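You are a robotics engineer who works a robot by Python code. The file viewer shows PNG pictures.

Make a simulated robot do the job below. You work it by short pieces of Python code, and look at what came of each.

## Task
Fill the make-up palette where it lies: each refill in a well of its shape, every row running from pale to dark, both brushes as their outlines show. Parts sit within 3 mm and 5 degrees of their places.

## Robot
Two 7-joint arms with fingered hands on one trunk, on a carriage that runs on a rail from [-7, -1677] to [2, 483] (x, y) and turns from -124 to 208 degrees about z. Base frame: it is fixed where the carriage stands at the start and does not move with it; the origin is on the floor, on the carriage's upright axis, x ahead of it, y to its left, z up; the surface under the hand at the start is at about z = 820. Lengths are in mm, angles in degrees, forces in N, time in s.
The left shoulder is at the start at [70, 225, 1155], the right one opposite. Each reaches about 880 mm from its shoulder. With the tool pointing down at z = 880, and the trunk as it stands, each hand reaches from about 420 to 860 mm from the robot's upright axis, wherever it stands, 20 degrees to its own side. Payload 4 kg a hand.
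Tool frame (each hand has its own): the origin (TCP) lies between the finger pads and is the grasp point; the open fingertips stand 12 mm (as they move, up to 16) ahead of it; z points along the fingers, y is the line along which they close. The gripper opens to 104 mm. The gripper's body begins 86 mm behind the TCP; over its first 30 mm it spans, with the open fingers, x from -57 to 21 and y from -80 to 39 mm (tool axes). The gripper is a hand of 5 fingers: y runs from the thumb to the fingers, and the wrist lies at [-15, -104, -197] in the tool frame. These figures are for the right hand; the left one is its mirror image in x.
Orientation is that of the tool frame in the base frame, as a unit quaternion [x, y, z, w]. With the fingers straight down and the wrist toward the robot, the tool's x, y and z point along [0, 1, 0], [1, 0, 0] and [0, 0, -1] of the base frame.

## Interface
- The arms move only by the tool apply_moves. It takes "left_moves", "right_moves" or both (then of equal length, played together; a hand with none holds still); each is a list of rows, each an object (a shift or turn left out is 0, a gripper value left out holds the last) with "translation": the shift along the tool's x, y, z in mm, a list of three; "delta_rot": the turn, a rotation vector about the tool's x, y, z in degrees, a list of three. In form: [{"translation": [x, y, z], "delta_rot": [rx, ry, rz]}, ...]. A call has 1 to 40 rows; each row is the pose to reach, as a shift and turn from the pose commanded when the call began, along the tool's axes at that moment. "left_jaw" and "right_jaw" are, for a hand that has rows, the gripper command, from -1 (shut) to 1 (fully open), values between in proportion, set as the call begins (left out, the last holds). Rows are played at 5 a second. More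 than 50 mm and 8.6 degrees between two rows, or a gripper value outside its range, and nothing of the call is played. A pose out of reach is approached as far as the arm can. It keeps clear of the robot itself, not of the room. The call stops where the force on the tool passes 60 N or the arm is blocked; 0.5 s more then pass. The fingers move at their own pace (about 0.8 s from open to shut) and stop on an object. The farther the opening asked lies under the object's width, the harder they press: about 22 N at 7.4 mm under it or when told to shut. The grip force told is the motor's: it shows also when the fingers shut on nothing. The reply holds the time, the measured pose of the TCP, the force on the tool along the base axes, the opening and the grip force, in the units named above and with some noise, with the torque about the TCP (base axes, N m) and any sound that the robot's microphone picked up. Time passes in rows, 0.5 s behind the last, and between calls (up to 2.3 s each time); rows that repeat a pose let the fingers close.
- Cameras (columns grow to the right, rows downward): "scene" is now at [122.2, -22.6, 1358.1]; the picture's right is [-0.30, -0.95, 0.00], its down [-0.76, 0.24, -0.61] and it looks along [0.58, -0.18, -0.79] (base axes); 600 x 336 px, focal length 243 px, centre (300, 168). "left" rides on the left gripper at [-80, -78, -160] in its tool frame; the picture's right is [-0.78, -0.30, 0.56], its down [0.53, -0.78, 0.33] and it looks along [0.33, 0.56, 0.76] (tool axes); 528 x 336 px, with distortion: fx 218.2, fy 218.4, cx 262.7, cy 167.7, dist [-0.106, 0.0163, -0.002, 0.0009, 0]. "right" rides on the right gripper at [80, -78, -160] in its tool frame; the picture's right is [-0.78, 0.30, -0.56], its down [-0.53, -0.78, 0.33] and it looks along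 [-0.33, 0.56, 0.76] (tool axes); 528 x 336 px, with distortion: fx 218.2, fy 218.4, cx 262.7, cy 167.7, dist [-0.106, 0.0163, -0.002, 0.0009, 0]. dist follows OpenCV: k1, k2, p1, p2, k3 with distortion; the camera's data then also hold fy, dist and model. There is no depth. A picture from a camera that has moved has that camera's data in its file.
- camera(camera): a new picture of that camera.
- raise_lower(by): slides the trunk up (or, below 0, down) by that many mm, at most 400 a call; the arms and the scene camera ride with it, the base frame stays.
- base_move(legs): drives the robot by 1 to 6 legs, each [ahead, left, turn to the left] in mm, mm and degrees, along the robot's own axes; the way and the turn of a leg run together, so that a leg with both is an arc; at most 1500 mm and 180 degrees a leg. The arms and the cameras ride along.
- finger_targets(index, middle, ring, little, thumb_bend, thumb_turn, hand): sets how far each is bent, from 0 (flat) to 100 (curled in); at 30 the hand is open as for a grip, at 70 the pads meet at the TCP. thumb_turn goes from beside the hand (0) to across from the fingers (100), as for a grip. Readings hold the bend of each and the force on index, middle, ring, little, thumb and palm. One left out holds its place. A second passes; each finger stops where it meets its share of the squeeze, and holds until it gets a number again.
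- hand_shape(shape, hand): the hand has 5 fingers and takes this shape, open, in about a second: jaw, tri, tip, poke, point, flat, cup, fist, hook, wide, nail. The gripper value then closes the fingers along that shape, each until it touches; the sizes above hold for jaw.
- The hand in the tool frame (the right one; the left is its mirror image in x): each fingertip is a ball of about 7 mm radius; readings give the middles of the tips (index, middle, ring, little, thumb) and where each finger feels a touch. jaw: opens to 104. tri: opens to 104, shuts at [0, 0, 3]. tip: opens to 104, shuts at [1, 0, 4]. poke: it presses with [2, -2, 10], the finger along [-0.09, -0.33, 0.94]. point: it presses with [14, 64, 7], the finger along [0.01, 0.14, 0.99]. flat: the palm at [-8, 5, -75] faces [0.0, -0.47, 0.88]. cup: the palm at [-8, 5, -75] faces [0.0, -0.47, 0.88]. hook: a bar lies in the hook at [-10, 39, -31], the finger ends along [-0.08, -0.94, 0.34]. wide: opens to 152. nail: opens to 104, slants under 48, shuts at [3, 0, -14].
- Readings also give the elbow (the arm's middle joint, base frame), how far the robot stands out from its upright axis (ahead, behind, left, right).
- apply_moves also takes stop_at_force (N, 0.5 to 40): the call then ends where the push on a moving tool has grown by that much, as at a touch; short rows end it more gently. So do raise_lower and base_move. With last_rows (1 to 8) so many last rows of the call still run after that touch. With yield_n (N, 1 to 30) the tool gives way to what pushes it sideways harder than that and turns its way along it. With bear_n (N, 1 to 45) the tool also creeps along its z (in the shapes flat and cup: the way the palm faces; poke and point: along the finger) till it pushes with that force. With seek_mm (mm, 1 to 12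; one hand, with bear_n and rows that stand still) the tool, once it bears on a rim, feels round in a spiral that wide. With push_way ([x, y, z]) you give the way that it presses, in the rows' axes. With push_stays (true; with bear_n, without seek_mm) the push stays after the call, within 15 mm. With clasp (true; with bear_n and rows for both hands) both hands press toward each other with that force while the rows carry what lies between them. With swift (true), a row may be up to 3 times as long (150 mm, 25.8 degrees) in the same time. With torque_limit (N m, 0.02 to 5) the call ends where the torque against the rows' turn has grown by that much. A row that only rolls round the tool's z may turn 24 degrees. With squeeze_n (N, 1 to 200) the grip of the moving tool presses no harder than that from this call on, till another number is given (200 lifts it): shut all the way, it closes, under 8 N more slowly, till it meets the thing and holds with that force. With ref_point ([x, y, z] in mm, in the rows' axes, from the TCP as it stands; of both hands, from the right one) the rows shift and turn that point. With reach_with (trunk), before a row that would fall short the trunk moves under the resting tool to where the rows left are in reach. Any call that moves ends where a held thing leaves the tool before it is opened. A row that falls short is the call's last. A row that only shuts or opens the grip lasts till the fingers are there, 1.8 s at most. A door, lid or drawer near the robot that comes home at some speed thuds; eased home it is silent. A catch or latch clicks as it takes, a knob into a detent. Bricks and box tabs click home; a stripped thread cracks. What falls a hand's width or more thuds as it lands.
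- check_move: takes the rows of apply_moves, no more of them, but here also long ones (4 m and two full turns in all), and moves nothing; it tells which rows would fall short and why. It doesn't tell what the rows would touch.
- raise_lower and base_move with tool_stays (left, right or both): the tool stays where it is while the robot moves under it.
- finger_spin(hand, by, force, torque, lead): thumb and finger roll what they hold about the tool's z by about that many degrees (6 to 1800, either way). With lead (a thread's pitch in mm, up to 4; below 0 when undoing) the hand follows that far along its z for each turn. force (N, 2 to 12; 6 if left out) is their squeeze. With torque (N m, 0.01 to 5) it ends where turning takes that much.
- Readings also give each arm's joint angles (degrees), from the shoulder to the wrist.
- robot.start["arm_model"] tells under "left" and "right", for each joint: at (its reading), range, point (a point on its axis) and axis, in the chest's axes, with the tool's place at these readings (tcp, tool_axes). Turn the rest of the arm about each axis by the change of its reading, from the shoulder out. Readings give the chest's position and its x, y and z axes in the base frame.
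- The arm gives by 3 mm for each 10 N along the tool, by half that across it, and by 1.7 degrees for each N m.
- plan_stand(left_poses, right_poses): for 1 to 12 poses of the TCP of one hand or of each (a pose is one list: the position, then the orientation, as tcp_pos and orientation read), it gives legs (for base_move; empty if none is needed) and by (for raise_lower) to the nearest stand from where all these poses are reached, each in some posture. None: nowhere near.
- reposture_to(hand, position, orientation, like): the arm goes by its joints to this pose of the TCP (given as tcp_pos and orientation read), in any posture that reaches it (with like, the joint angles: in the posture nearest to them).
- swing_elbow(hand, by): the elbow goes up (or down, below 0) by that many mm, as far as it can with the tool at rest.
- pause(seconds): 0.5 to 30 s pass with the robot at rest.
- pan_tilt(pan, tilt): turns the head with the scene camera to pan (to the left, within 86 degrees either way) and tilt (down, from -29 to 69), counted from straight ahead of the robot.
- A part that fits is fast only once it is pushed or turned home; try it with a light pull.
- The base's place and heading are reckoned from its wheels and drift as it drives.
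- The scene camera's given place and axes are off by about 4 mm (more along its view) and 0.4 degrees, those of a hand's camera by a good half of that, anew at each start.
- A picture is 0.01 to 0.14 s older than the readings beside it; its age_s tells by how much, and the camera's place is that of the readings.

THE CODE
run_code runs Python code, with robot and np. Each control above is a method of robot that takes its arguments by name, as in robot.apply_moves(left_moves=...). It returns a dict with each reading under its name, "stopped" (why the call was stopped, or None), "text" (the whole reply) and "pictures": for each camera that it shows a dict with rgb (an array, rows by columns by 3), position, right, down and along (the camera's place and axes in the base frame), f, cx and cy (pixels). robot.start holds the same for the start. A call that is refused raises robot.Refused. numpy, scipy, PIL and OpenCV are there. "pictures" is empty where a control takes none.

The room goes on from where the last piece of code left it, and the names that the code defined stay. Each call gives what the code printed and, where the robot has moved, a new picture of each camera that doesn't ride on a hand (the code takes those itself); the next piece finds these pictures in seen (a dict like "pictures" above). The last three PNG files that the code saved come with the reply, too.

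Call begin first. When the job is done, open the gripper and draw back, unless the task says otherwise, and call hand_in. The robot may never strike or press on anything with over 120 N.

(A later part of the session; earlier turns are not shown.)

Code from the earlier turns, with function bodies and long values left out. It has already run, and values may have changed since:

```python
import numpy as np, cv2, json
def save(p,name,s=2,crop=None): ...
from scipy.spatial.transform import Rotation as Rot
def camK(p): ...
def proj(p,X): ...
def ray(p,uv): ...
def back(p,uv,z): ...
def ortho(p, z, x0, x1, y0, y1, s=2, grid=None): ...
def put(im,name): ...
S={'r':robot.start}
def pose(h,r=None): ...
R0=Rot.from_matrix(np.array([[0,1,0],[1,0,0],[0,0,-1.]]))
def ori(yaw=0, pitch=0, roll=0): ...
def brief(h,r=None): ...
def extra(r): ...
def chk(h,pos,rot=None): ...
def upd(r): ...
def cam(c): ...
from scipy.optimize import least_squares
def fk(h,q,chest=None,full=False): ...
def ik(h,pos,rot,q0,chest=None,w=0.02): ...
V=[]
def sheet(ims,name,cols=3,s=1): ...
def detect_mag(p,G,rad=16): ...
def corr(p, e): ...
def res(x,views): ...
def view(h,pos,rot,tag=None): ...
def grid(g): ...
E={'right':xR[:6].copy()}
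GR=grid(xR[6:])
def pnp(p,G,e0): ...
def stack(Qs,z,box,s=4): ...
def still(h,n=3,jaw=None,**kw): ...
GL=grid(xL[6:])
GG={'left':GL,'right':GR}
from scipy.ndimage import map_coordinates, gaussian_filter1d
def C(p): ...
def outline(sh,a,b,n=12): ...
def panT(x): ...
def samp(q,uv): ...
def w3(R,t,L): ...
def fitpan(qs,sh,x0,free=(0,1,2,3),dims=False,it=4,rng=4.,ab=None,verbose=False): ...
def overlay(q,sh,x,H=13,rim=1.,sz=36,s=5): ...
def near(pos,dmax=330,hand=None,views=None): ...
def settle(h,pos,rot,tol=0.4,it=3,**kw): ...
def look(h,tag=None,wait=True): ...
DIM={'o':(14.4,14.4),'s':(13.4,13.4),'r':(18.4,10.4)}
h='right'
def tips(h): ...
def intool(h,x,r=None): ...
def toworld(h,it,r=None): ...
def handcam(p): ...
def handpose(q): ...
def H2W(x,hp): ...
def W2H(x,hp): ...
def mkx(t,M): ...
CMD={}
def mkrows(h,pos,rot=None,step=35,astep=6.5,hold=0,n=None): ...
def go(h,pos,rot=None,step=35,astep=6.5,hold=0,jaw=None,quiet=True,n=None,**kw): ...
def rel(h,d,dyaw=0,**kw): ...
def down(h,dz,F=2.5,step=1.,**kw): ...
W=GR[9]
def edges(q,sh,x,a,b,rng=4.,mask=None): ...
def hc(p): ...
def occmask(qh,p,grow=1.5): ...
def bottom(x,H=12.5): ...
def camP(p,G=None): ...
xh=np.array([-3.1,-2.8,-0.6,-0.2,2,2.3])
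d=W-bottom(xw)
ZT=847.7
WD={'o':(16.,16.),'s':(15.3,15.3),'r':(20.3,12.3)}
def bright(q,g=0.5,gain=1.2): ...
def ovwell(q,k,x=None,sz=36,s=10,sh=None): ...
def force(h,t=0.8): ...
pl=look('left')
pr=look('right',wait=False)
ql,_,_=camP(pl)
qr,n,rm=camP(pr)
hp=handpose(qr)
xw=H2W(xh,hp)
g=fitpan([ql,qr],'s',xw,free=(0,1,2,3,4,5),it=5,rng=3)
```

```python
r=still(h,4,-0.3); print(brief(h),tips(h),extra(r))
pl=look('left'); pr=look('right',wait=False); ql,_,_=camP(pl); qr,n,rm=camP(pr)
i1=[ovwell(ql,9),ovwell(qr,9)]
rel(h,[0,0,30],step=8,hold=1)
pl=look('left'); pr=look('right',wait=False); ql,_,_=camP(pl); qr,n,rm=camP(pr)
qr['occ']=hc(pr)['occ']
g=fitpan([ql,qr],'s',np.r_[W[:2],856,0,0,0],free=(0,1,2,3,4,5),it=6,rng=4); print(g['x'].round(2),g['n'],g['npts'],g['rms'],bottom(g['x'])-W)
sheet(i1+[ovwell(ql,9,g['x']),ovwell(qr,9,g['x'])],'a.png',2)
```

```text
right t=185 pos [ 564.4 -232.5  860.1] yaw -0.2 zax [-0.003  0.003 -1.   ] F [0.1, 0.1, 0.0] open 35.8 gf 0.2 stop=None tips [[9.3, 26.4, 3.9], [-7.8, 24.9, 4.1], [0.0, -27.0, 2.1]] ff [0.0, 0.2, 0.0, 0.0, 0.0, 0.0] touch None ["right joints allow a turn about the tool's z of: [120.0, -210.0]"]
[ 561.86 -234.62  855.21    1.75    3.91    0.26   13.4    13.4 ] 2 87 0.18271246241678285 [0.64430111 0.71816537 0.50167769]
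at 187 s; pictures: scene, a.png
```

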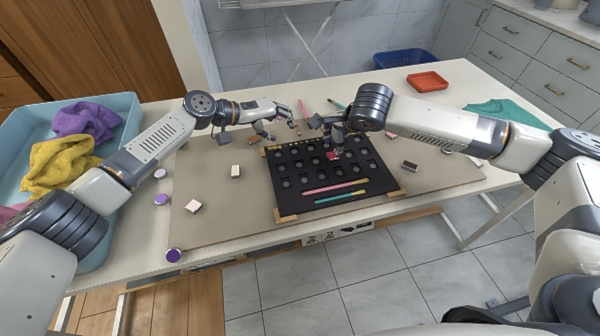

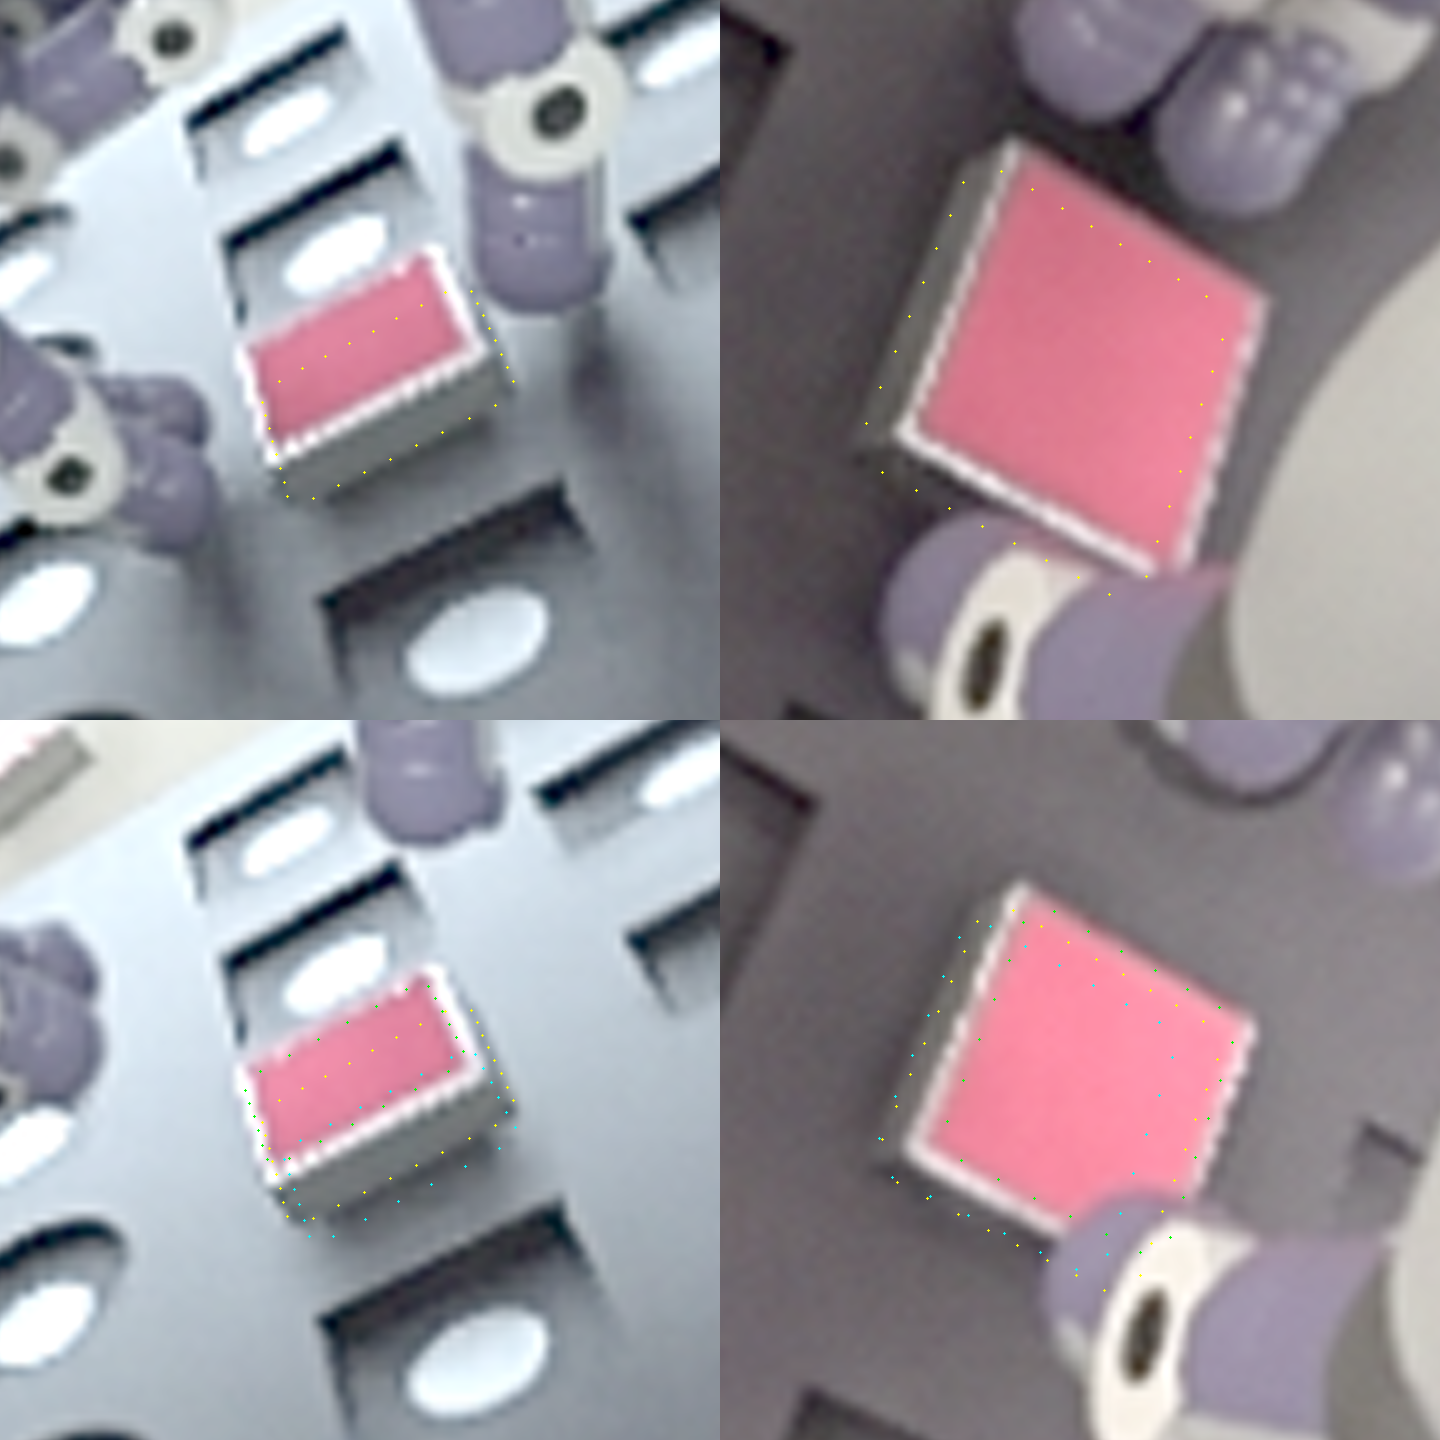

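```python
LM={}   # well index -> measured pose of the refill in it
LM[9]=np.r_[g['x'][:2],855.2,0.5,0,0]
HP=np.array([(240,185),(268,148),(315,123),(347,128),(470,211),(528,218),(528,336),(383,336),(373,252),(330,252),(280,274),(233,257),(233,222)])
HM={}
for hh in('right','left'):
    m=np.zeros((336,528),np.uint8); pp=HP.copy()
    if hh=='left': pp[:,0]=525-pp[:,0]
    cv2.fillPoly(m,[pp.astype(np.int32)],1); HM[hh]=m
OFF={'v':np.zeros(3)}
def Cw(p):
    q=dict(C(p)); 
    if p['hand']=='left': q['position']=q['position']+(GR.mean(0)-GL.mean(0))
    q['position']=q['position']+OFF['v']; return q
def camP(p,skip=()):
    hh=p['hand']; q=Cw(p); X=[];U=[];w=[]
    for k,v in detect_mag(q,GR).items():
        if k not in LM: X.append(GR[k]);U.append(v[0]);w.append(1.)
    for k,x in LM.items():
        if k in skip: continue
        sh='osr'[k//6]; R,t=panT(x); uv=proj(q,w3(R,t,outline(sh,*DIM[sh])[0]))
        if uv.min()<3 or uv[:,0].max()>524 or uv[:,1].max()>332: continue
        if HM[hh][uv[:,1].astype(int),uv[:,0].astype(int)].any(): continue
        f=fitpan([q],sh,x,free=(0,1),it=3,rng=4)
        if f and f['npts']>=34 and f['rms']<0.5: X.append(x[:3]);U.append(proj(q,f['x'][:3]));w.append(0.6)
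    if len(X)<3: return q,len(X),9.
    X=np.array(X);U=np.array(U);w=np.array(w)[:,None]
    s=least_squares(lambda e:np.r_[((proj(corr(q,e),X)-U)*w).ravel(),e[:3]*0.06,e[3:]*0.5],np.zeros(6),loss='soft_l1',f_scale=0.2)
    return corr(q,s.x),len(X),np.sqrt(np.mean(s.fun[:-6]**2))
def jawfor(mm): return mm/52.-1
def wrap(a,per): return (a+per/2)%per-per/2
def yawof(h): 
    m=CMD[h][1].as_matrix(); return np.degrees(np.arctan2(m[1,1],m[0,1]))
def travel(h,xy,yaw,z=905,jaw=None,rot=None):
    p,R=CMD[h]
    if p[2]<z-6: go(h,[p[0],p[1],z],R,step=20)
    y0=yawof(h)
    if rot is None and abs(yaw-y0)>120: go(h,[(p[0]+xy[0])/2,(p[1]+xy[1])/2,z],ori((yaw+y0)/2))
    return go(h,[xy[0],xy[1],z],rot if rot is not None else ori(yaw),jaw=jaw,hold=1)
HELD={}
def hover(h,sh,x0,yaw,width,op=13):
    travel(h,x0[:2],yaw,jaw=jawfor(width+op))
    go(h,[x0[0],x0[1],x0[2]+27],ori(yaw),step=15,hold=2)
    p=look(h); q=Cw(p); q['occ']=hc(p)['occ']; hp=handpose(q)
    f=fitpan([q],sh,x0,free=(0,1,3),it=6,rng=6)
    xh=W2H(f['x'],hp); print('hover fit',f['x'][:4].round(1),f['npts'],round(f['rms'],2),'in hand',xh[:4].round(1))
    return f,xh,overlay(bright(q,.7,1.05),sh,f['x'],H=12.5,rim=.7,sz=45,s=5)
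def grab(h,sh,xh,lift=2.5,sq=7,off=(-0.8,0)):
    dy=0 if sh=='o' else wrap(xh[3],90)
    R=CMD[h][1]*R0.inv(); d=R.apply([xh[0]-off[0],xh[1]-off[1],0])
    rel(h,[d[0],d[1],xh[2]+10],dy,step=8,hold=1)
    r=down(h,17,2.0,1.0); zt=pose(h)[0][2]
    print('touch z',zt,tips(h)[-90:])
    rel(h,[0,0,lift],hold=1)
    r=still(h,6,-1,squeeze_n=sq); print(brief(h)[-50:],tips(h)[:130])
def inhand(h,sh,yaw0,z=-1.5,p=None):
    p=p or look(h); qh=hc(p); t=np.array(p['read'][h+'_fingertips']); cx=((t[0,1]+t[1,1])/2+t[4,1])/2
    f=fitpan([qh],sh,[cx-0.5,0,z,yaw0,0,0],free=(0,1,3),it=6,rng=6)
    if f is None: return None,overlay(bright(qh,.7,1.05),sh,np.r_[cx,0,z,yaw0,0,0,DIM[sh]],sz=36,s=6)
    print('in hand',f['x'][:4].round(2),f['npts'],round(f['rms'],2),'finger centre %.1f'%cx)
    return f['x'][:6],overlay(bright(qh,.7,1.05),sh,f['x'],H=12.5,rim=.7,sz=36,s=6)
go('left',[645,-5,905],ori(-80,-30))
f,xh,i1=hover('right','s',[611.1,-452.7,845,17.4],17.4,28)
grab('right','s',xh)
x1,i2=inhand('right','s',0)
rel('right',[0,0,45],step=10,hold=1)
x2,i3=inhand('right','s',0)
sheet([i1,i2,i3],'a.png',3)
```

```text
hover fit [ 609.3 -454.2  845.    17.3] 46 0.14 in hand [ -0.1  -0.2 -23.9   0.3]
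right t=197 pos [ 612.2 -452.9  844.9] yaw 17.5 zax [-0.002  0.004 -1.   ] F [-0.9, 0.1, 0.5] open 40.6 gf 0.0 stop=stopped in row 15 (right hand): th err 3.8 ["stopped in row 15 (right hand): the force on the tool changed by as much as was asked; the commanded pose now lies on the row's line, as far along as the tool g"]
touch z 844.9 , 4.5], [-9.1, 28.2, 4.3], [0.0, -28.7, 2.7]] ff [0.1, 0.1, 0.1, 0.1, 0.0, 0.1] touch None
.   ] F [0.7, 0.3, 1.3] open 26.4 gf 7.0 stop=None tips [[9.1, 18.4, 3.8], [-9.1, 19.4, 3.8], [-0.1, -21.6, 2.8]] ff [3.4, 2.7, 0.1, 0.0, 6.0, 0.1] touch [[8.5, 12.9, 3.8], [-9.5, 1
in hand [-2.43 -0.7  -1.5   1.66] 41 0.19 finger centre -1.9
in hand [-2.47 -0.4  -1.5   1.65] 42 0.22 finger centre -1.9
at 201 s; pictures: scene, a.png
```

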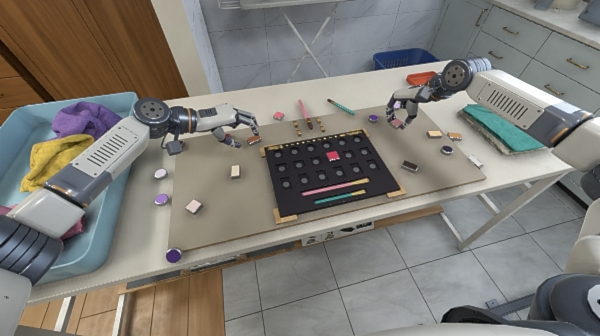

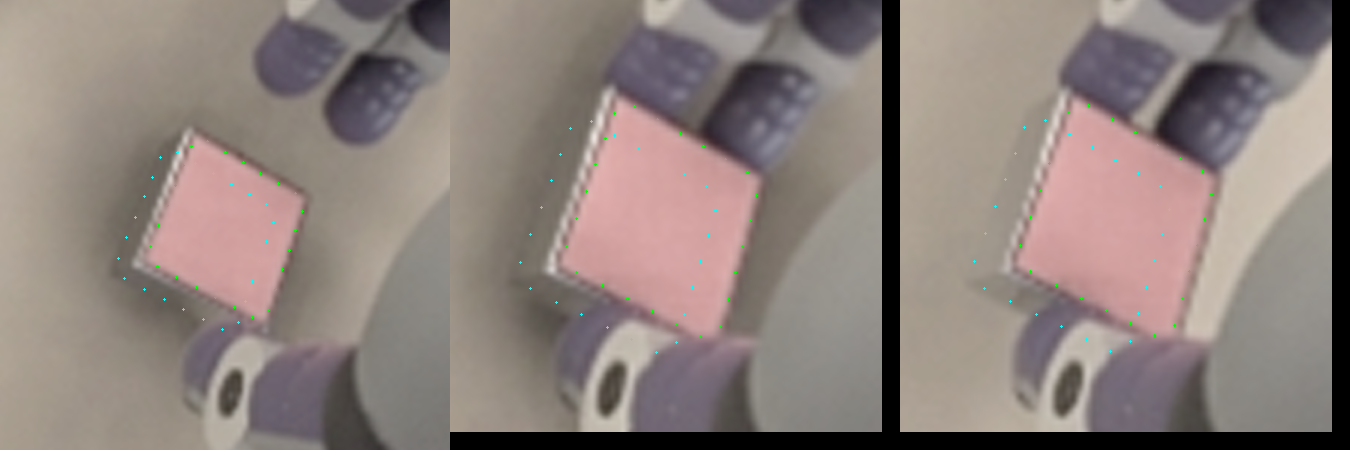

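```python
other={'left':'right','right':'left'}
def measure(h,sh,xh,obs=True,free=(0,1,2,3,4,5),refit=True):
    p=look(h); q,n,rm=camP(p); q['occ']=hc(p)['occ']; hp=handpose(q); xw=H2W(xh,hp); qs=[q]; info='pnp %d %.2f'%(n,rm)
    if obs:
        q2,n2,rm2=camP(look(other[h],wait=False)); qs.append(q2); info+=' obs %d %.2f'%(n2,rm2)
    if refit:
        g=fitpan(qs,sh,xw,free=free if obs else (0,1,3),it=5,rng=3)
        if g is not None and obs and g['n']<2: g=fitpan(qs[:1],sh,xw,free=(0,1,3),it=5,rng=3); info+=' ONEVIEW'
        if g is not None: xw=g['x'][:6]; info+=' fit %d %.2f'%(g['npts'],g['rms'])
    return xw,hp,qs,info
def approach(h,k,yaw,xh,obs=True,zh=905):
    sh='osr'[k//6]; W=GR[k]; d=Rot.from_euler('z',yaw,degrees=True).apply(xh[:3])
    travel(h,W[:2]-d[:2],yaw,z=zh); go(h,[W[0]-d[0],W[1]-d[1],876],ori(yaw),step=15,hold=2)
    xs=[]; ims=[]
    for i in range(5):
        xw,hp,qs,info=measure(h,sh,xh,obs,refit=i<2)
        if i<2:
            xs.append(W2H(xw,hp)); xh=np.mean(xs,0); xh[4:]=np.clip(xh[4:],-4,4) if obs else xh[4:]; xw=H2W(xh,hp)
            print('  in hand',xs[-1].round(1))
        b=bottom(xw); e=W-b; ey=0 if sh=='o' else wrap(-0.27-xw[3],90 if sh=='s' else 180)
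        print('  err',e[:2].round(2),'yaw %.1f'%ey,'bottom z %.1f'%b[2],info)
        if i>=1 and np.linalg.norm(e[:2])<0.4 and abs(ey)<0.6: break
        rel(h,[e[0],e[1],850.5-b[2] if i==0 else 0],ey if abs(ey)>0.3 else 0,step=8,hold=2)
    return xh,[ovwell(q,k,xw,sz=32,s=6) for q in qs]
def insert(h,k,xh,obs=True):
    sh='osr'[k//6]; W=GR[k]
    r=down(h,10,3.5,0.7); F=force(h)
    xw,hp,qs,info=measure(h,sh,xh,obs)
    print('  after contact: hand z %.1f'%hp[0][2],'bottom-well',(bottom(xw)-W).round(1),'pan',xw.round(1),'F',F,info)
    return xw,hp,[ovwell(q,k,xw,sz=32,s=6) for q in qs]
def release(h,k,width,obs=True,op=7):
    sh='osr'[k//6]; W=GR[k]
    still(h,4,jawfor(width+op)); rel(h,[0,0,20],step=7); rel(h,[0,0,25],hold=2)
    p=look(h); q,n,rm=camP(p); q['occ']=hc(p)['occ']; qs=[q]
    if obs: qs.append(camP(look(other[h],wait=False))[0])
    g=fitpan(qs,sh,np.r_[W[:2],855.3,-0.27,0,0],free=(0,1,2,3,4,5) if obs else (0,1,3),it=6,rng=4)
    if g is None: print('no fit'); return [ovwell(q,k,sz=32,s=6) for q in qs]
    print('  seated?',(g['x'][:6]-np.r_[W,0,0,0]).round(1),g['n'],g['npts'],round(g['rms'],2))
    g2=fitpan(qs,sh,np.r_[g['x'][:2],855.2,g['x'][3],0,0],free=(0,1,3),it=4,rng=3)
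    if g2 is not None and np.linalg.norm(g2['x'][:2]-W[:2])<2: LM[k]=g2['x'][:6]; print('  level fit',(LM[k][:4]-np.r_[W,0]).round(1),round(g2['rms'],2))
    return [ovwell(q,k,g['x'],sz=32,s=6) for q in qs]
xh,i1=approach('right',7,0,x2)
xw,hp,i2=insert('right',7,xh)
sheet(i1+i2,'a.png',4)
```

```text
in hand [-2.8 -0.7 -0.7  2.4 -2.   2.6]
  err [-1.1  -0.06] yaw -2.7 bottom z 863.6 pnp 8 0.06 obs 5 0.10 fit 71 0.28
  in hand [-2.7 -0.7 -1.2  1.  -1.9  1.3]
  err [0.23 0.46] yaw 1.1 bottom z 851.1 pnp 6 0.07 obs 3 0.03 fit 62 0.32
  err [0.16 0.51] yaw 0.1 bottom z 851.0 pnp 6 0.06 obs 3 0.03
  err [1.12 0.3 ] yaw 0.1 bottom z 849.9 pnp 7 0.08 obs 3 0.03
  err [-0.63 -0.6 ] yaw 0.1 bottom z 849.8 pnp 6 0.07 obs 3 0.03
right t=214 pos [ 564.8 -134.3  859.2] yaw -1.9 zax [-0.001  0.004 -1.   ] F [-0.6, -0.4, 0.2] open 26.1 gf 6.9 stop=stopped in row 9 (right hand): th err 6.4 ["stopped in row 9 (right hand): the force on the tool changed by as much as was asked; the commanded pose now lies on the row's line, as far along as the tool go"]
  after contact: hand z 859.8 bottom-well [ 2.5 -2.3 -0.5] pan [ 563.8 -136.2  854.5   -1.6   -3.    -1.5] F [ 0.7 -0.5  0.7] pnp 6 0.06 obs 2 9.00 fit 64 0.42
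at 215 s; pictures: scene, a.png
```

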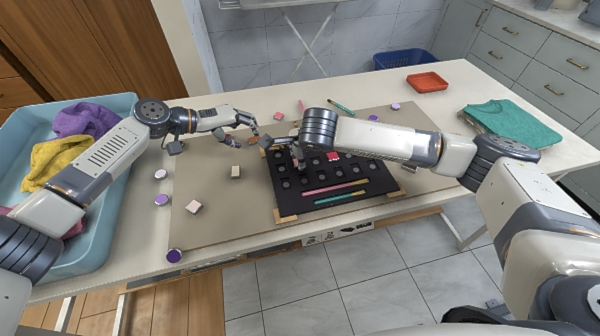

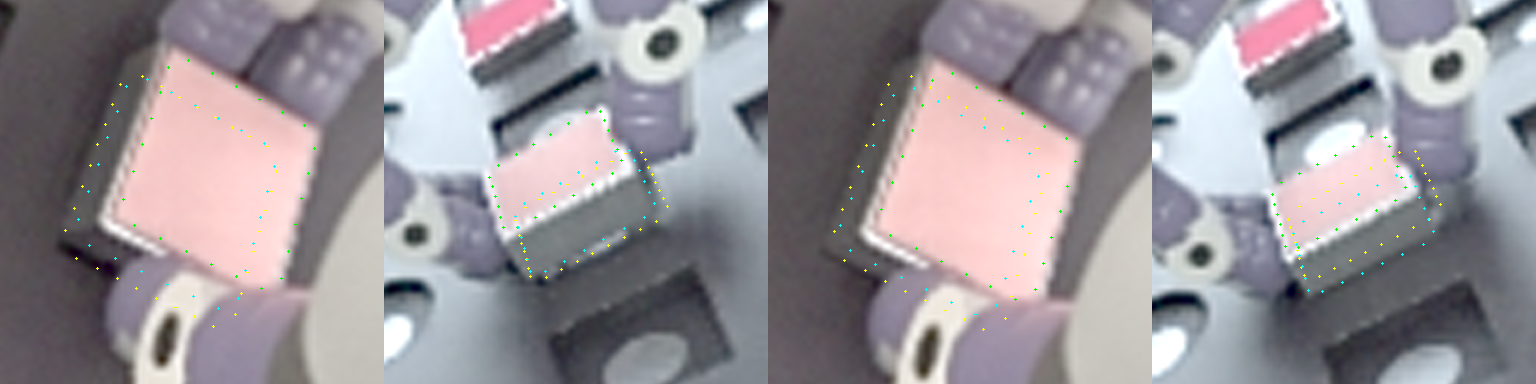

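```python
_camP=camP; CACHE={}
def camP(p,skip=()):
    q,n,rm=_camP(p,skip); key=(p['hand'],tuple(np.round(CMD[p['hand']][0],2)))
    if key in CACHE and CACHE[key][1]>n and n<5:
        q=dict(CACHE[key][0]); q['rgb']=p['rgb']; q.pop('occ',None); return q,-CACHE[key][1],0
    CACHE[key]=(q,n); return q,n,rm
i3=release('right',7,28)
sheet(i3,'a.png',4)
```

```text
seated? [ 0.5  0.5 12.7 -1.  -3.3 -1.8] 2 87 0.26
  level fit [ 0.5  0.5 12.7 -1.1] 0.46
at 220 s; pictures: scene, a.png
```

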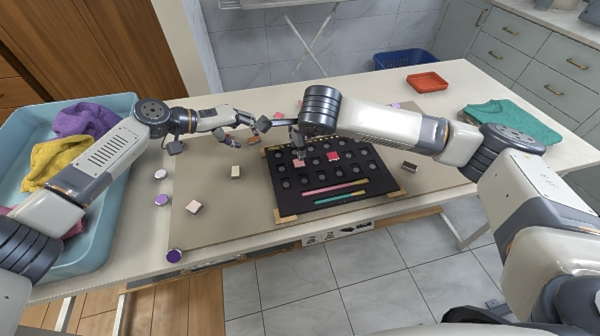

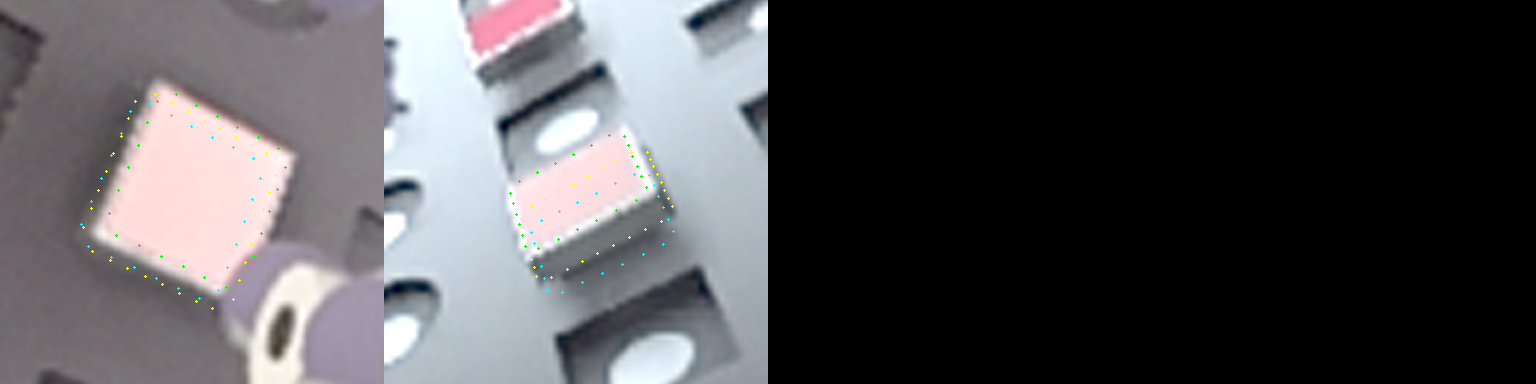

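```python
def pick(h,sh,x0,yaw,width,op=13,**kw):
    f,xh,i1=hover(h,sh,x0,yaw,width,op)
    assert np.linalg.norm(xh[:2])<8 and f['npts']>20
    grab(h,sh,xh,**kw)
    rel(h,[0,0,20],step=7); rel(h,[0,0,35],hold=1)
    x2,i3=inhand(h,sh,90 if (sh=='r' and width<30) else 0,z=-1.2)
    assert S['r'][h+'_grasp_force']>3 and abs(S['r'][h+'_opening']-width)<6
    x2[5]=1.5
    return x2,[i1,i3]
go('left',[640,-60,905],ori(-80,-30))
x2,ims=pick('right','o',[507.2,-578.1,845,0],0,30)
xh,i1=approach('right',5,0,x2,obs=False)
xw,hp,i2=insert('right',5,xh,obs=False)
sheet(ims+i1+i2,'a.png',4)
```

```text
hover fit [ 505.6 -579.4  845.     0. ] 48 0.16 in hand [ -0.3  -0.4 -25.2   0.2]
right t=230 pos [ 508.  -578.4  844.6] yaw -0.3 zax [-0.004 -0.001 -1.   ] F [0.5, -0.5, 1.3] open 41.6 gf 0.0 stop=stopped in row 15 (right hand): th err 4.8 ["stopped in row 15 (right hand): the force on the tool changed by as much as was asked; the commanded pose now lies on the row's line, as far along as the tool g"]
touch z 844.6 3.1]] ff [0.6, 0.1, 0.0, 0.0, 0.0, 0.1] touch [[13.2, 30.1, 11.7], None, None, None, None]
  ] F [-0.3, -1.3, 0.0] open 25.1 gf 6.5 stop=None tips [[9.8, 18.8, 3.6], [-8.1, 19.3, 3.8], [-0.1, -22.0, 3.0]] ff [3.1, 3.0, 0.0, 0.0, 6.3, 0.0] touch [[7.9, 14.1, 4.6], [-6.1, 1
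in hand [-1.17  0.17 -1.2   0.  ] 32 0.17 finger centre -1.0
  in hand [-1.4  0.1 -1.2 -0.  -0.   1.5]
  err [ 0.53 -0.63] yaw 0.0 bottom z 861.9 pnp 10 0.12 fit 29 0.22
  in hand [-1.5  0.6 -1.2 -0.   0.   1.5]
  err [-0.11  0.51] yaw 0.0 bottom z 850.9 pnp 9 0.14 fit 26 0.23
  err [-0.4  -0.45] yaw 0.0 bottom z 851.0 pnp 9 0.13
  err [-0.07  0.59] yaw 0.0 bottom z 850.9 pnp 9 0.11
  err [0.91 0.35] yaw 0.0 bottom z 851.0 pnp 8 0.11
right t=247 pos [ 617.2 -335.4  859.2] yaw -0.3 zax [-0.004 -0.001 -1.   ] F [-0.9, 0.2, 0.2] open 24.9 gf 7.6 stop=stopped in row 12 (right hand): th err 4.7 ["stopped in row 12 (right hand): the force on the tool changed by as much as was asked; the commanded pose now lies on the row's line, as far along as the tool g"]
  after contact: hand z 859.7 bottom-well [-0.2  0.6  3.8] pan [ 614.9 -334.1  858.5   -0.3   -0.2    1.8] F [0.2 0.5 0.1] pnp 8 0.10 fit 26 0.24
at 249 s; pictures: scene, a.png
```

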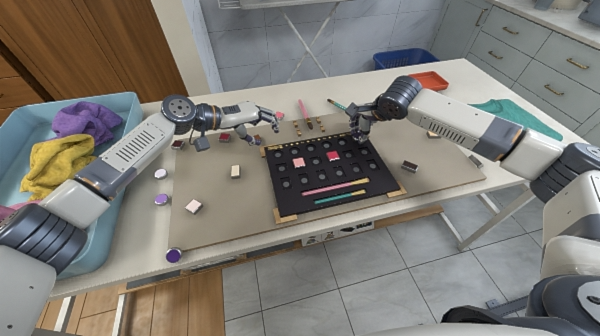

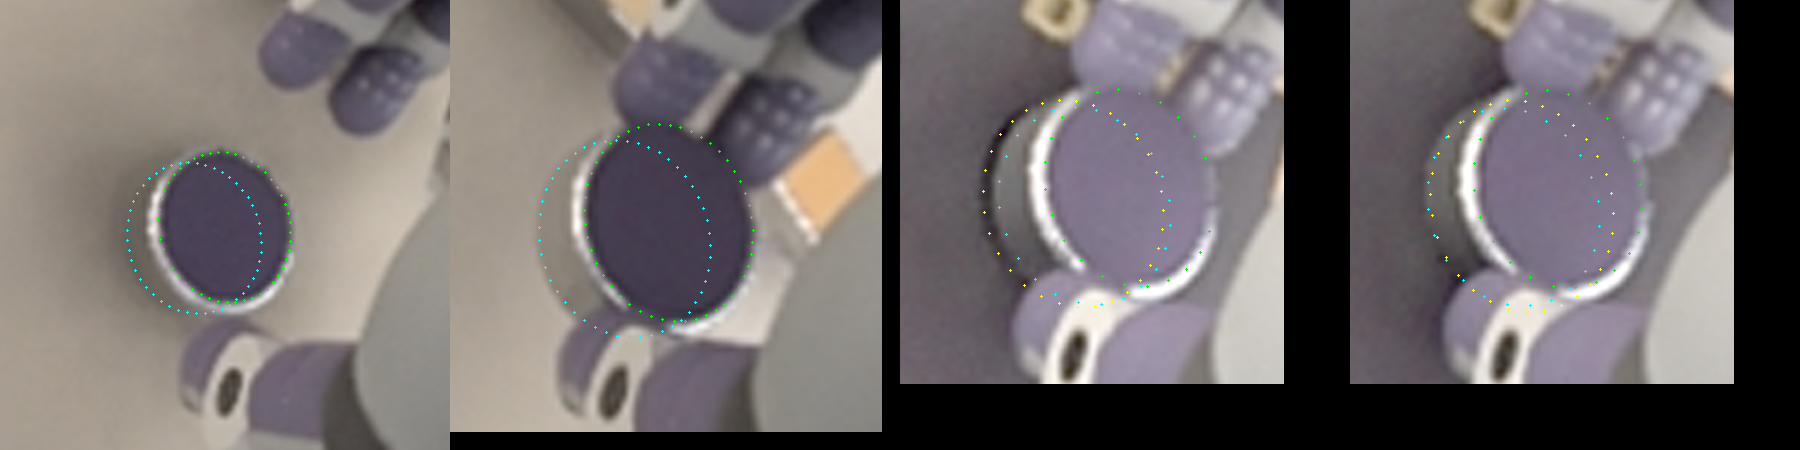

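```python
def approach(h,k,yaw,xh,obs=False,zh=905):
    sh='osr'[k//6]; W=GR[k]-OFF['v']; d=Rot.from_euler('z',yaw,degrees=True).apply(xh[:3])
    travel(h,W[:2]-d[:2],yaw,z=zh); go(h,[W[0]-d[0],W[1]-d[1],876],ori(yaw),step=15,hold=2)
    W=GR[k]; xs=[] if obs else [xh]
    for i in range(7):
        xw,hp,qs,info=measure(h,sh,xh,obs,refit=i<2)
        if i<2:
            xs.append(W2H(xw,hp)); xh=np.mean(xs,0); xh[4:]=np.clip(xh[4:],-4,4) if obs else xh[4:]; xw=H2W(xh,hp)
            print('  in hand',xs[-1].round(1))
        b=bottom(xw); e=W-b; ey=0 if sh=='o' else wrap(-0.27-xw[3],90 if sh=='s' else 180)
        print('  err',e[:2].round(2),'yaw %.1f'%ey,'bottom z %.1f'%b[2],info)
        if i>=1 and np.linalg.norm(e[:2])<0.5 and abs(ey)<0.7: break
        if i==6: break
        gn=1 if i==0 or np.linalg.norm(e[:2])>2 else 0.55
        rel(h,[gn*e[0],gn*e[1],850.5-b[2] if i==0 else 0],ey if abs(ey)>0.4 else 0,step=8,hold=2)
    return xh,[ovwell(q,k,xw,sz=32,s=6) for q in qs]
i3=release('right',5,28,obs=True,op=9)
x2,ims=pick('right','o',[699.7,-432.3,845,0],-10,30)
xh,i1=approach('right',3,0,x2)
xw,hp,i2=insert('right',3,xh,obs=False)
sheet(i3+ims+i1+i2,'a.png',4)
```

```text
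seated? [ 0.3  1.  13.3 -0.3  3.2  1. ] 2 81 0.22
  level fit [ 0.5  0.8 13.  -0.3] 0.26
hover fit [ 700.5 -432.1  845.     0. ] 45 0.7 in hand [  0.4   0.5 -27.6  10.2]
right t=260 pos [ 700.9 -433.6  844.2] yaw -10.1 zax [-0.001  0.002 -1.   ] F [0.5, -0.4, -0.7] open 43.3 gf 0.1 stop=stopped in row 13 (right hand):  err 7.0 ["stopped in row 13 (right hand): the force on the tool changed by as much as was asked; the commanded pose now lies on the row's line, as far along as the tool g"]
touch z 844.2 , 4.7], [-9.2, 28.2, 3.8], [0.3, -28.7, 3.2]] ff [0.0, 0.0, 0.1, 0.1, 0.1, 0.0] touch None
  ] F [0.3, -0.6, -0.2] open 24.9 gf 6.5 stop=None tips [[8.5, 19.7, 4.1], [-9.0, 19.0, 4.5], [0.0, -21.0, 2.6]] ff [3.8, 3.7, 0.0, 0.0, 7.0, 0.0] touch [[7.5, 14.2, 4.2], [-6.9, 14
in hand [-1.91  0.42 -1.2   0.  ] 36 0.39 finger centre -0.8
  in hand [-2.7 -1.1 -1.2 -0.  -0.   1.5]
  err [0.49 0.66] yaw 0.0 bottom z 862.0 pnp 9 0.10 fit 39 1.02
  in hand [-2.5 -0.7 -1.2 -0.  -0.   1.5]
  err [0.85 0.  ] yaw 0.0 bottom z 850.8 pnp 8 0.08 fit 34 0.53
  err [-0.13  0.32] yaw 0.0 bottom z 851.8 pnp 8 0.10
right t=275 pos [ 618.  -235.4  859.2] yaw 0.2 zax [ 0.003 -0.003 -1.   ] F [-1.2, 0.5, 0.7] open 23.5 gf 7.1 stop=stopped in row 12 (right hand): the err 4.8 ["stopped in row 12 (right hand): the force on the tool changed by as much as was asked; the commanded pose now lies on the row's line, as far along as the tool g"]
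  after contact: hand z 860.3 bottom-well [-0.4  0.6  4.1] pan [ 615.1 -234.1  859.1   -0.    -0.4    1.6] F [-2.4  0.6  0.2] pnp 9 0.09 fit 38 0.72
at 276 s; pictures: scene, a.png
```

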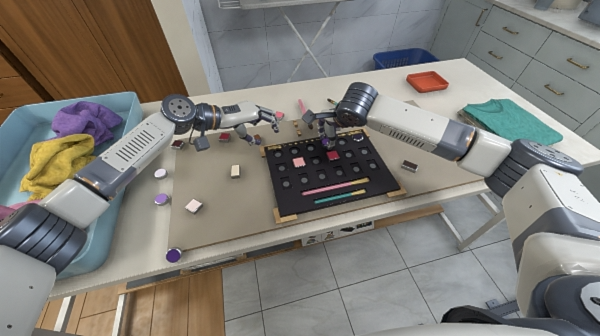

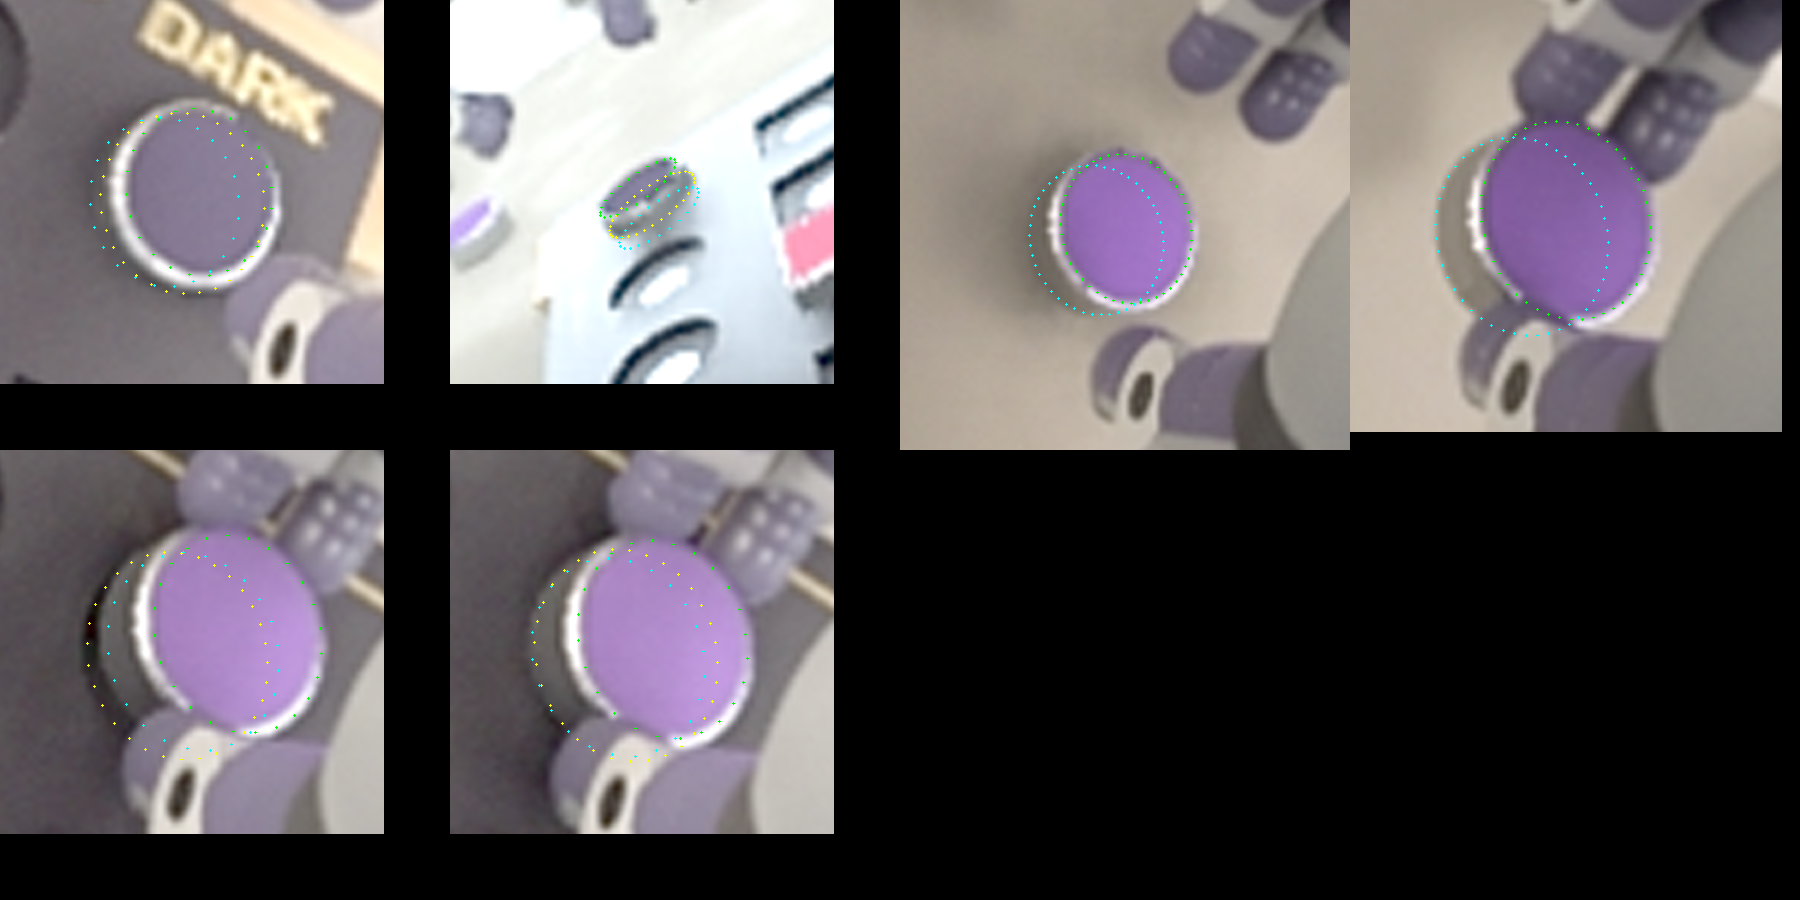

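```python
def _edges(q,sh,x,a,b,rng=4.):
    R,t=panT(x); Pp,N=outline(sh,a,b)
    uvc=proj(q,t)
    if not(12<uvc[0]<q['rgb'].shape[1]-12 and 12<uvc[1]<q['rgb'].shape[0]-12): return None
    g=np.stack(np.meshgrid(np.linspace(-.4,.4,7)*a,np.linspace(-.4,.4,7)*b),-1)
    cs=samp(q,proj(q,w3(R,t,g))).reshape(-1,3); ref=np.median(cs,0)
    if np.percentile(np.linalg.norm(cs-ref,axis=1),75)>28: return None
    ss=np.arange(-rng-1.5,rng+1.5,0.1); T=np.c_[-N[:,1],N[:,0]]
    col=0
    for o in(-.7,0,.7):
        UVo=proj(q,w3(R,t,Pp[:,None]+o*T[:,None]+N[:,None]*ss[None,:,None])); col=col+samp(q,UVo)/3
        if o==0: UV=UVo
    Gm=np.linalg.norm(gaussian_filter1d(col,3.5,axis=1,order=1),axis=2)*10; out=[]
    for i in range(len(Pp)):
        if UV[i].min()<1 or UV[i,:,0].max()>q['rgb'].shape[1]-2 or UV[i,:,1].max()>q['rgb'].shape[0]-2: continue
        if np.linalg.norm(col[i,:8].mean(0)-ref)>25+0.2*np.linalg.norm(ref): continue
        gi=Gm[i]; th=max(9,0.3*gi[8:-8].max())
        pk=[j for j in range(8,len(ss)-8) if gi[j]>th and gi[j]>=gi[j-1] and gi[j]>gi[j+1]]
        if pk: out.append((i,UV[i,pk[0]]))
    if len(out)<14: return None
    return np.array([o[0] for o in out]),np.array([o[1] for o in out]),ref
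for p in [v for v in V if v['hand']=='right'][-5:]:
    f=fitpan([hc(p)],'o',[-1.5,0,-1.2,0,0,1.5],free=(0,1),it=5,rng=4); print(f['x'][:2].round(2),f['npts'],round(f['rms'],2))
rel('right',[-0.5,0,0],hold=1); down('right',3,3.0,0.6)
i3=release('right',3,28,obs=True,op=9)
sheet(i3,'a.png',4)
```

```text
[-1.58  0.36] 40 0.62
[-1.86  0.62] 40 0.33
[-1.9   0.62] 40 0.35
[-1.91  0.62] 40 0.35
[-2.66  0.58] 41 0.41
right t=278 pos [ 617.6 -235.5  859.2] yaw 0.0 zax [ 0.003 -0.003 -1.   ] F [-0.4, 0.1, 0.1] open 23.5 gf 7.0 stop=stopped in row 4 (right hand): the  err 3.2 ["stopped in row 4 (right hand): the force on the tool changed by as much as was asked; the commanded pose now lies on the row's line, as far along as the tool go"]
  seated? [ 0.7  0.2 13.7 -0.3  0.1 -1.6] 2 88 0.27
  level fit [ 1.  -0.2 12.7 -0.3] 0.47
at 282 s; pictures: scene, a.png
```

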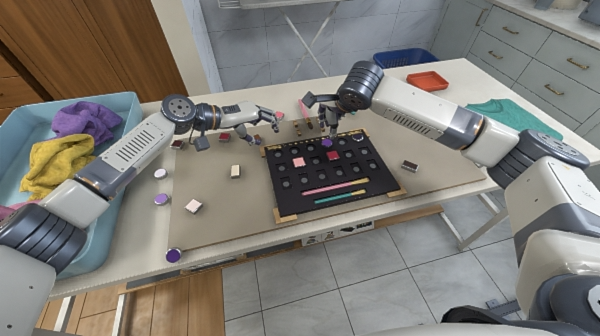

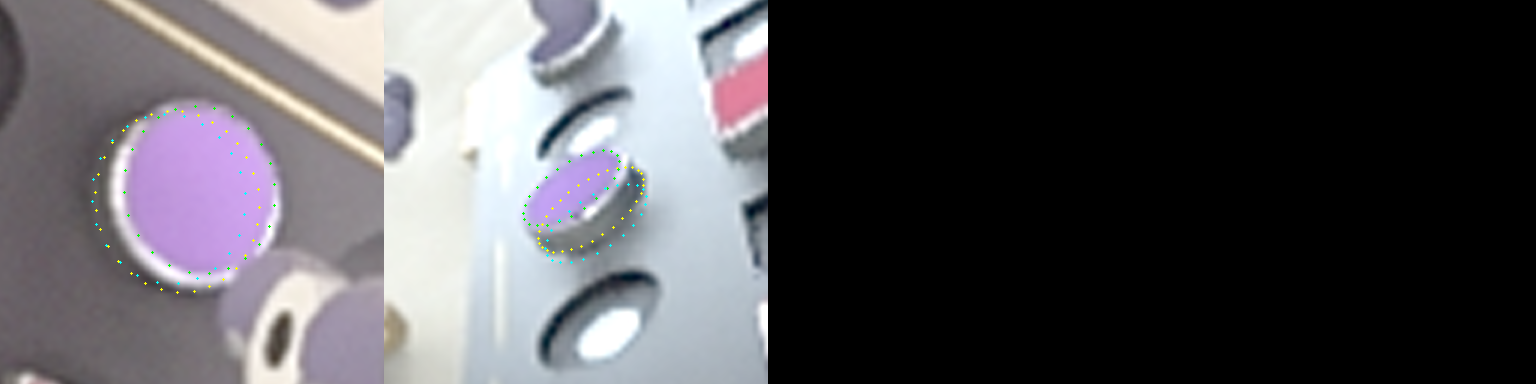

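```python
go('left',[620,40,930],ori(-80,-30))
x2,ims=pick('right','r',[477.9,-436.4,845,42.9],-47.1,22)
xh,i1=approach('right',17,90,x2)
xw,hp,i2=insert('right',17,xh,obs=False)
sheet(ims+i1+i2,'a.png',4)
```

```text
hover fit [ 478.9 -436.5  845.    43.1] 44 0.12 in hand [ -0.5   1.9 -27.6  90.1]
right t=291 pos [ 479.4 -435.9  844.8] yaw -47.0 zax [-0.002 -0.001 -1.   ] F [0.0, 0.7, 0.6] open 34.8 gf 0.1 stop=stopped in row 12 (right hand): th err 7.4 ["stopped in row 12 (right hand): the force on the tool changed by as much as was asked; the commanded pose now lies on the row's line, as far along as the tool g"]
touch z 844.8 3.2]] ff [0.4, 0.0, 0.1, 0.1, 0.0, 0.0] touch [[12.5, 25.2, 11.9], None, None, None, None]
   ] F [0.0, -0.1, 0.2] open 17.0 gf 7.1 stop=None tips [[8.3, 15.1, 4.5], [-9.0, 16.6, 4.3], [0.7, -19.2, 2.4]] ff [4.3, 3.4, 0.0, 0.0, 7.3, 0.0] touch [[9.5, 9.7, 5.0], [-9.5, 10.
in hand [-3.28 -1.27 -1.2  90.97] 39 0.36 finger centre -1.5
  in hand [-3.7 -1.6 -1.2 91.8  0.   1.5]
  err [ 1.78 -0.77] yaw -1.5 bottom z 861.2 pnp 3 0.07 fit 39 0.16
  in hand [-3.7 -1.6 -1.2 91.8  0.   1.5]
  err [-0.96 -0.06] yaw -0.5 bottom z 850.8 pnp 4 0.07 fit 39 0.26
  err [-0.83  0.05] yaw 0.0 bottom z 850.7 pnp 4 0.09
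  err [-0.2  -0.56] yaw 0.0 bottom z 850.3 pnp 4 0.07
  err [-0.14 -0.53] yaw 0.0 bottom z 850.4 pnp 4 0.08
  err [0.52 1.09] yaw 0.0 bottom z 851.0 pnp 4 0.07
  err [-0.29 -0.65] yaw 0.0 bottom z 850.1 pnp 4 0.07
right t=313 pos [ 504.2 -333.1  859.5] yaw 88.2 zax [-0.    -0.004 -1.   ] F [0.8, -0.9, 1.7] open 16.1 gf 6.9 stop=stopped in row 12 (right hand): th err 4.4 ["stopped in row 12 (right hand): the force on the tool changed by as much as was asked; the commanded pose now lies on the row's line, as far along as the tool g"]
  after contact: hand z 859.2 bottom-well [-0.1 -0.2  3.8] pan [ 504.6 -334.1  858.   179.2   -1.7    0.1] F [ 0.5 -0.4  0.5] pnp 4 0.08 fit 37 0.22
at 314 s; pictures: scene, a.png
```

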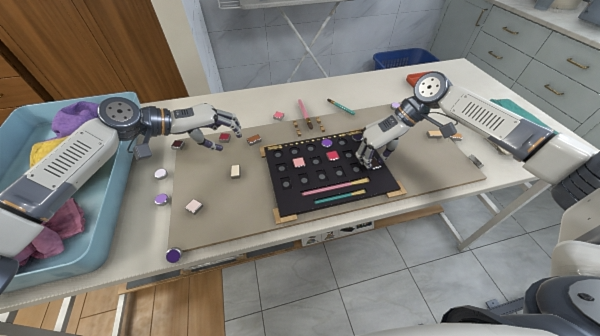

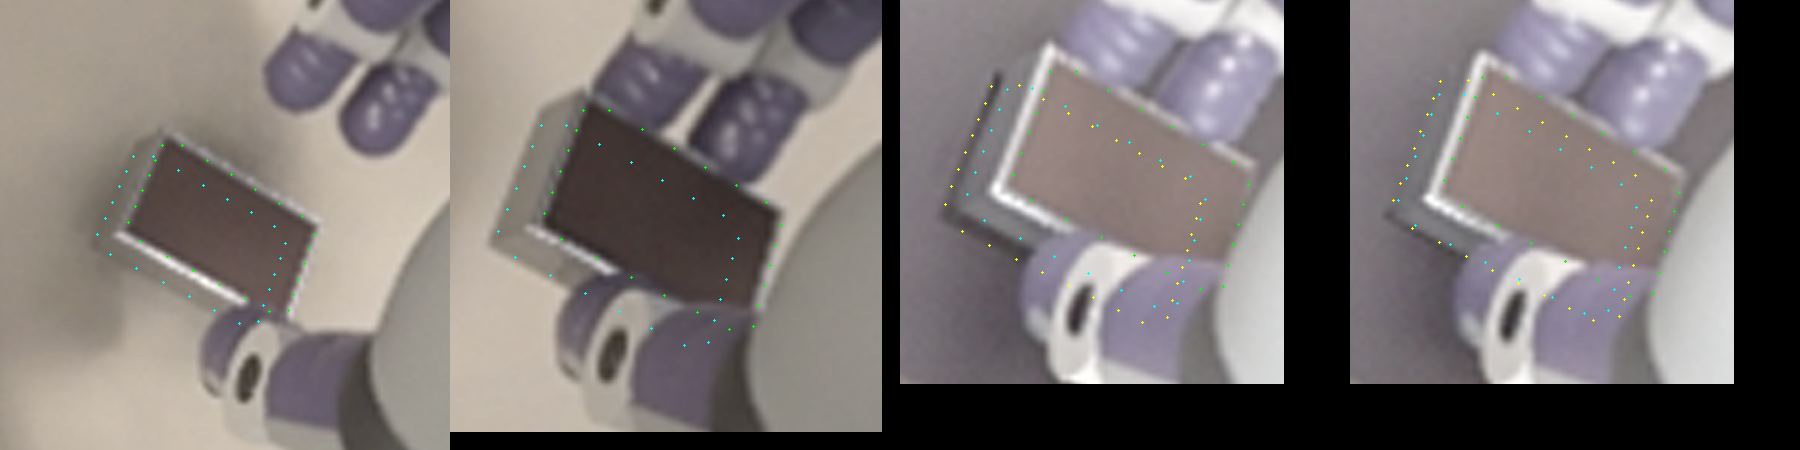

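```python
def pick(h,sh,x0,yaw,width,op=13,**kw):
    f,xh,i1=hover(h,sh,x0,yaw,width,op)
    assert np.linalg.norm(xh[:2])<8 and f['npts']>20
    grab(h,sh,xh,**kw)
    rel(h,[0,0,20],step=7); rel(h,[0,0,35],hold=1)
    x2,i3=inhand(h,sh,90 if (sh=='r' and width<30) else 0,z=-1.6)
    assert S['r'][h+'_grasp_force']>3 and abs(S['r'][h+'_opening']-width)<9
    x2[5]=1.5
    return x2,[i1,i3]
i3=release('right',17,22,obs=True,op=7)
x2,ims=pick('right','r',[577.8,-584.4,845,75],-15,22)
sheet(i3+ims,'a.png',4)
```

```text
seated? [-0.3  0.8 12.2  0.6  1.6  2.1] 2 72 0.1
  level fit [-0.4  0.3 13.4 -0. ] 0.11
hover fit [ 577.2 -584.1  845.    75.5] 44 0.16 in hand [ -0.5  -0.3 -26.3  90.2]
right t=328 pos [ 578.9 -583.5  843.7] yaw -14.7 zax [-0.003 -0.002 -1.   ] F [0.2, 0.3, -0.5] open 35.1 gf 0.1 stop=stopped in row 14 (right hand): t err 5.2 ["stopped in row 14 (right hand): the force on the tool changed by as much as was asked; the commanded pose now lies on the row's line, as far along as the tool g"]
touch z 843.7  4.5], [-7.8, 24.9, 4.5], [-0.1, -26.4, 3.2]] ff [0.0, 0.0, 0.0, 0.1, 0.0, 0.0] touch None
 ] F [-0.7, -0.5, -0.3] open 18.1 gf 6.8 stop=None tips [[9.0, 14.7, 3.8], [-9.3, 15.3, 4.0], [0.2, -18.3, 2.9]] ff [4.6, 2.5, 0.0, 0.0, 7.2, 0.1] touch [[8.2, 10.6, 4.5], [-9.7, 10
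in hand [-2.86 -1.31 -1.6  92.98] 38 0.29 finger centre -1.7
at 333 s; pictures: scene, a.png
```

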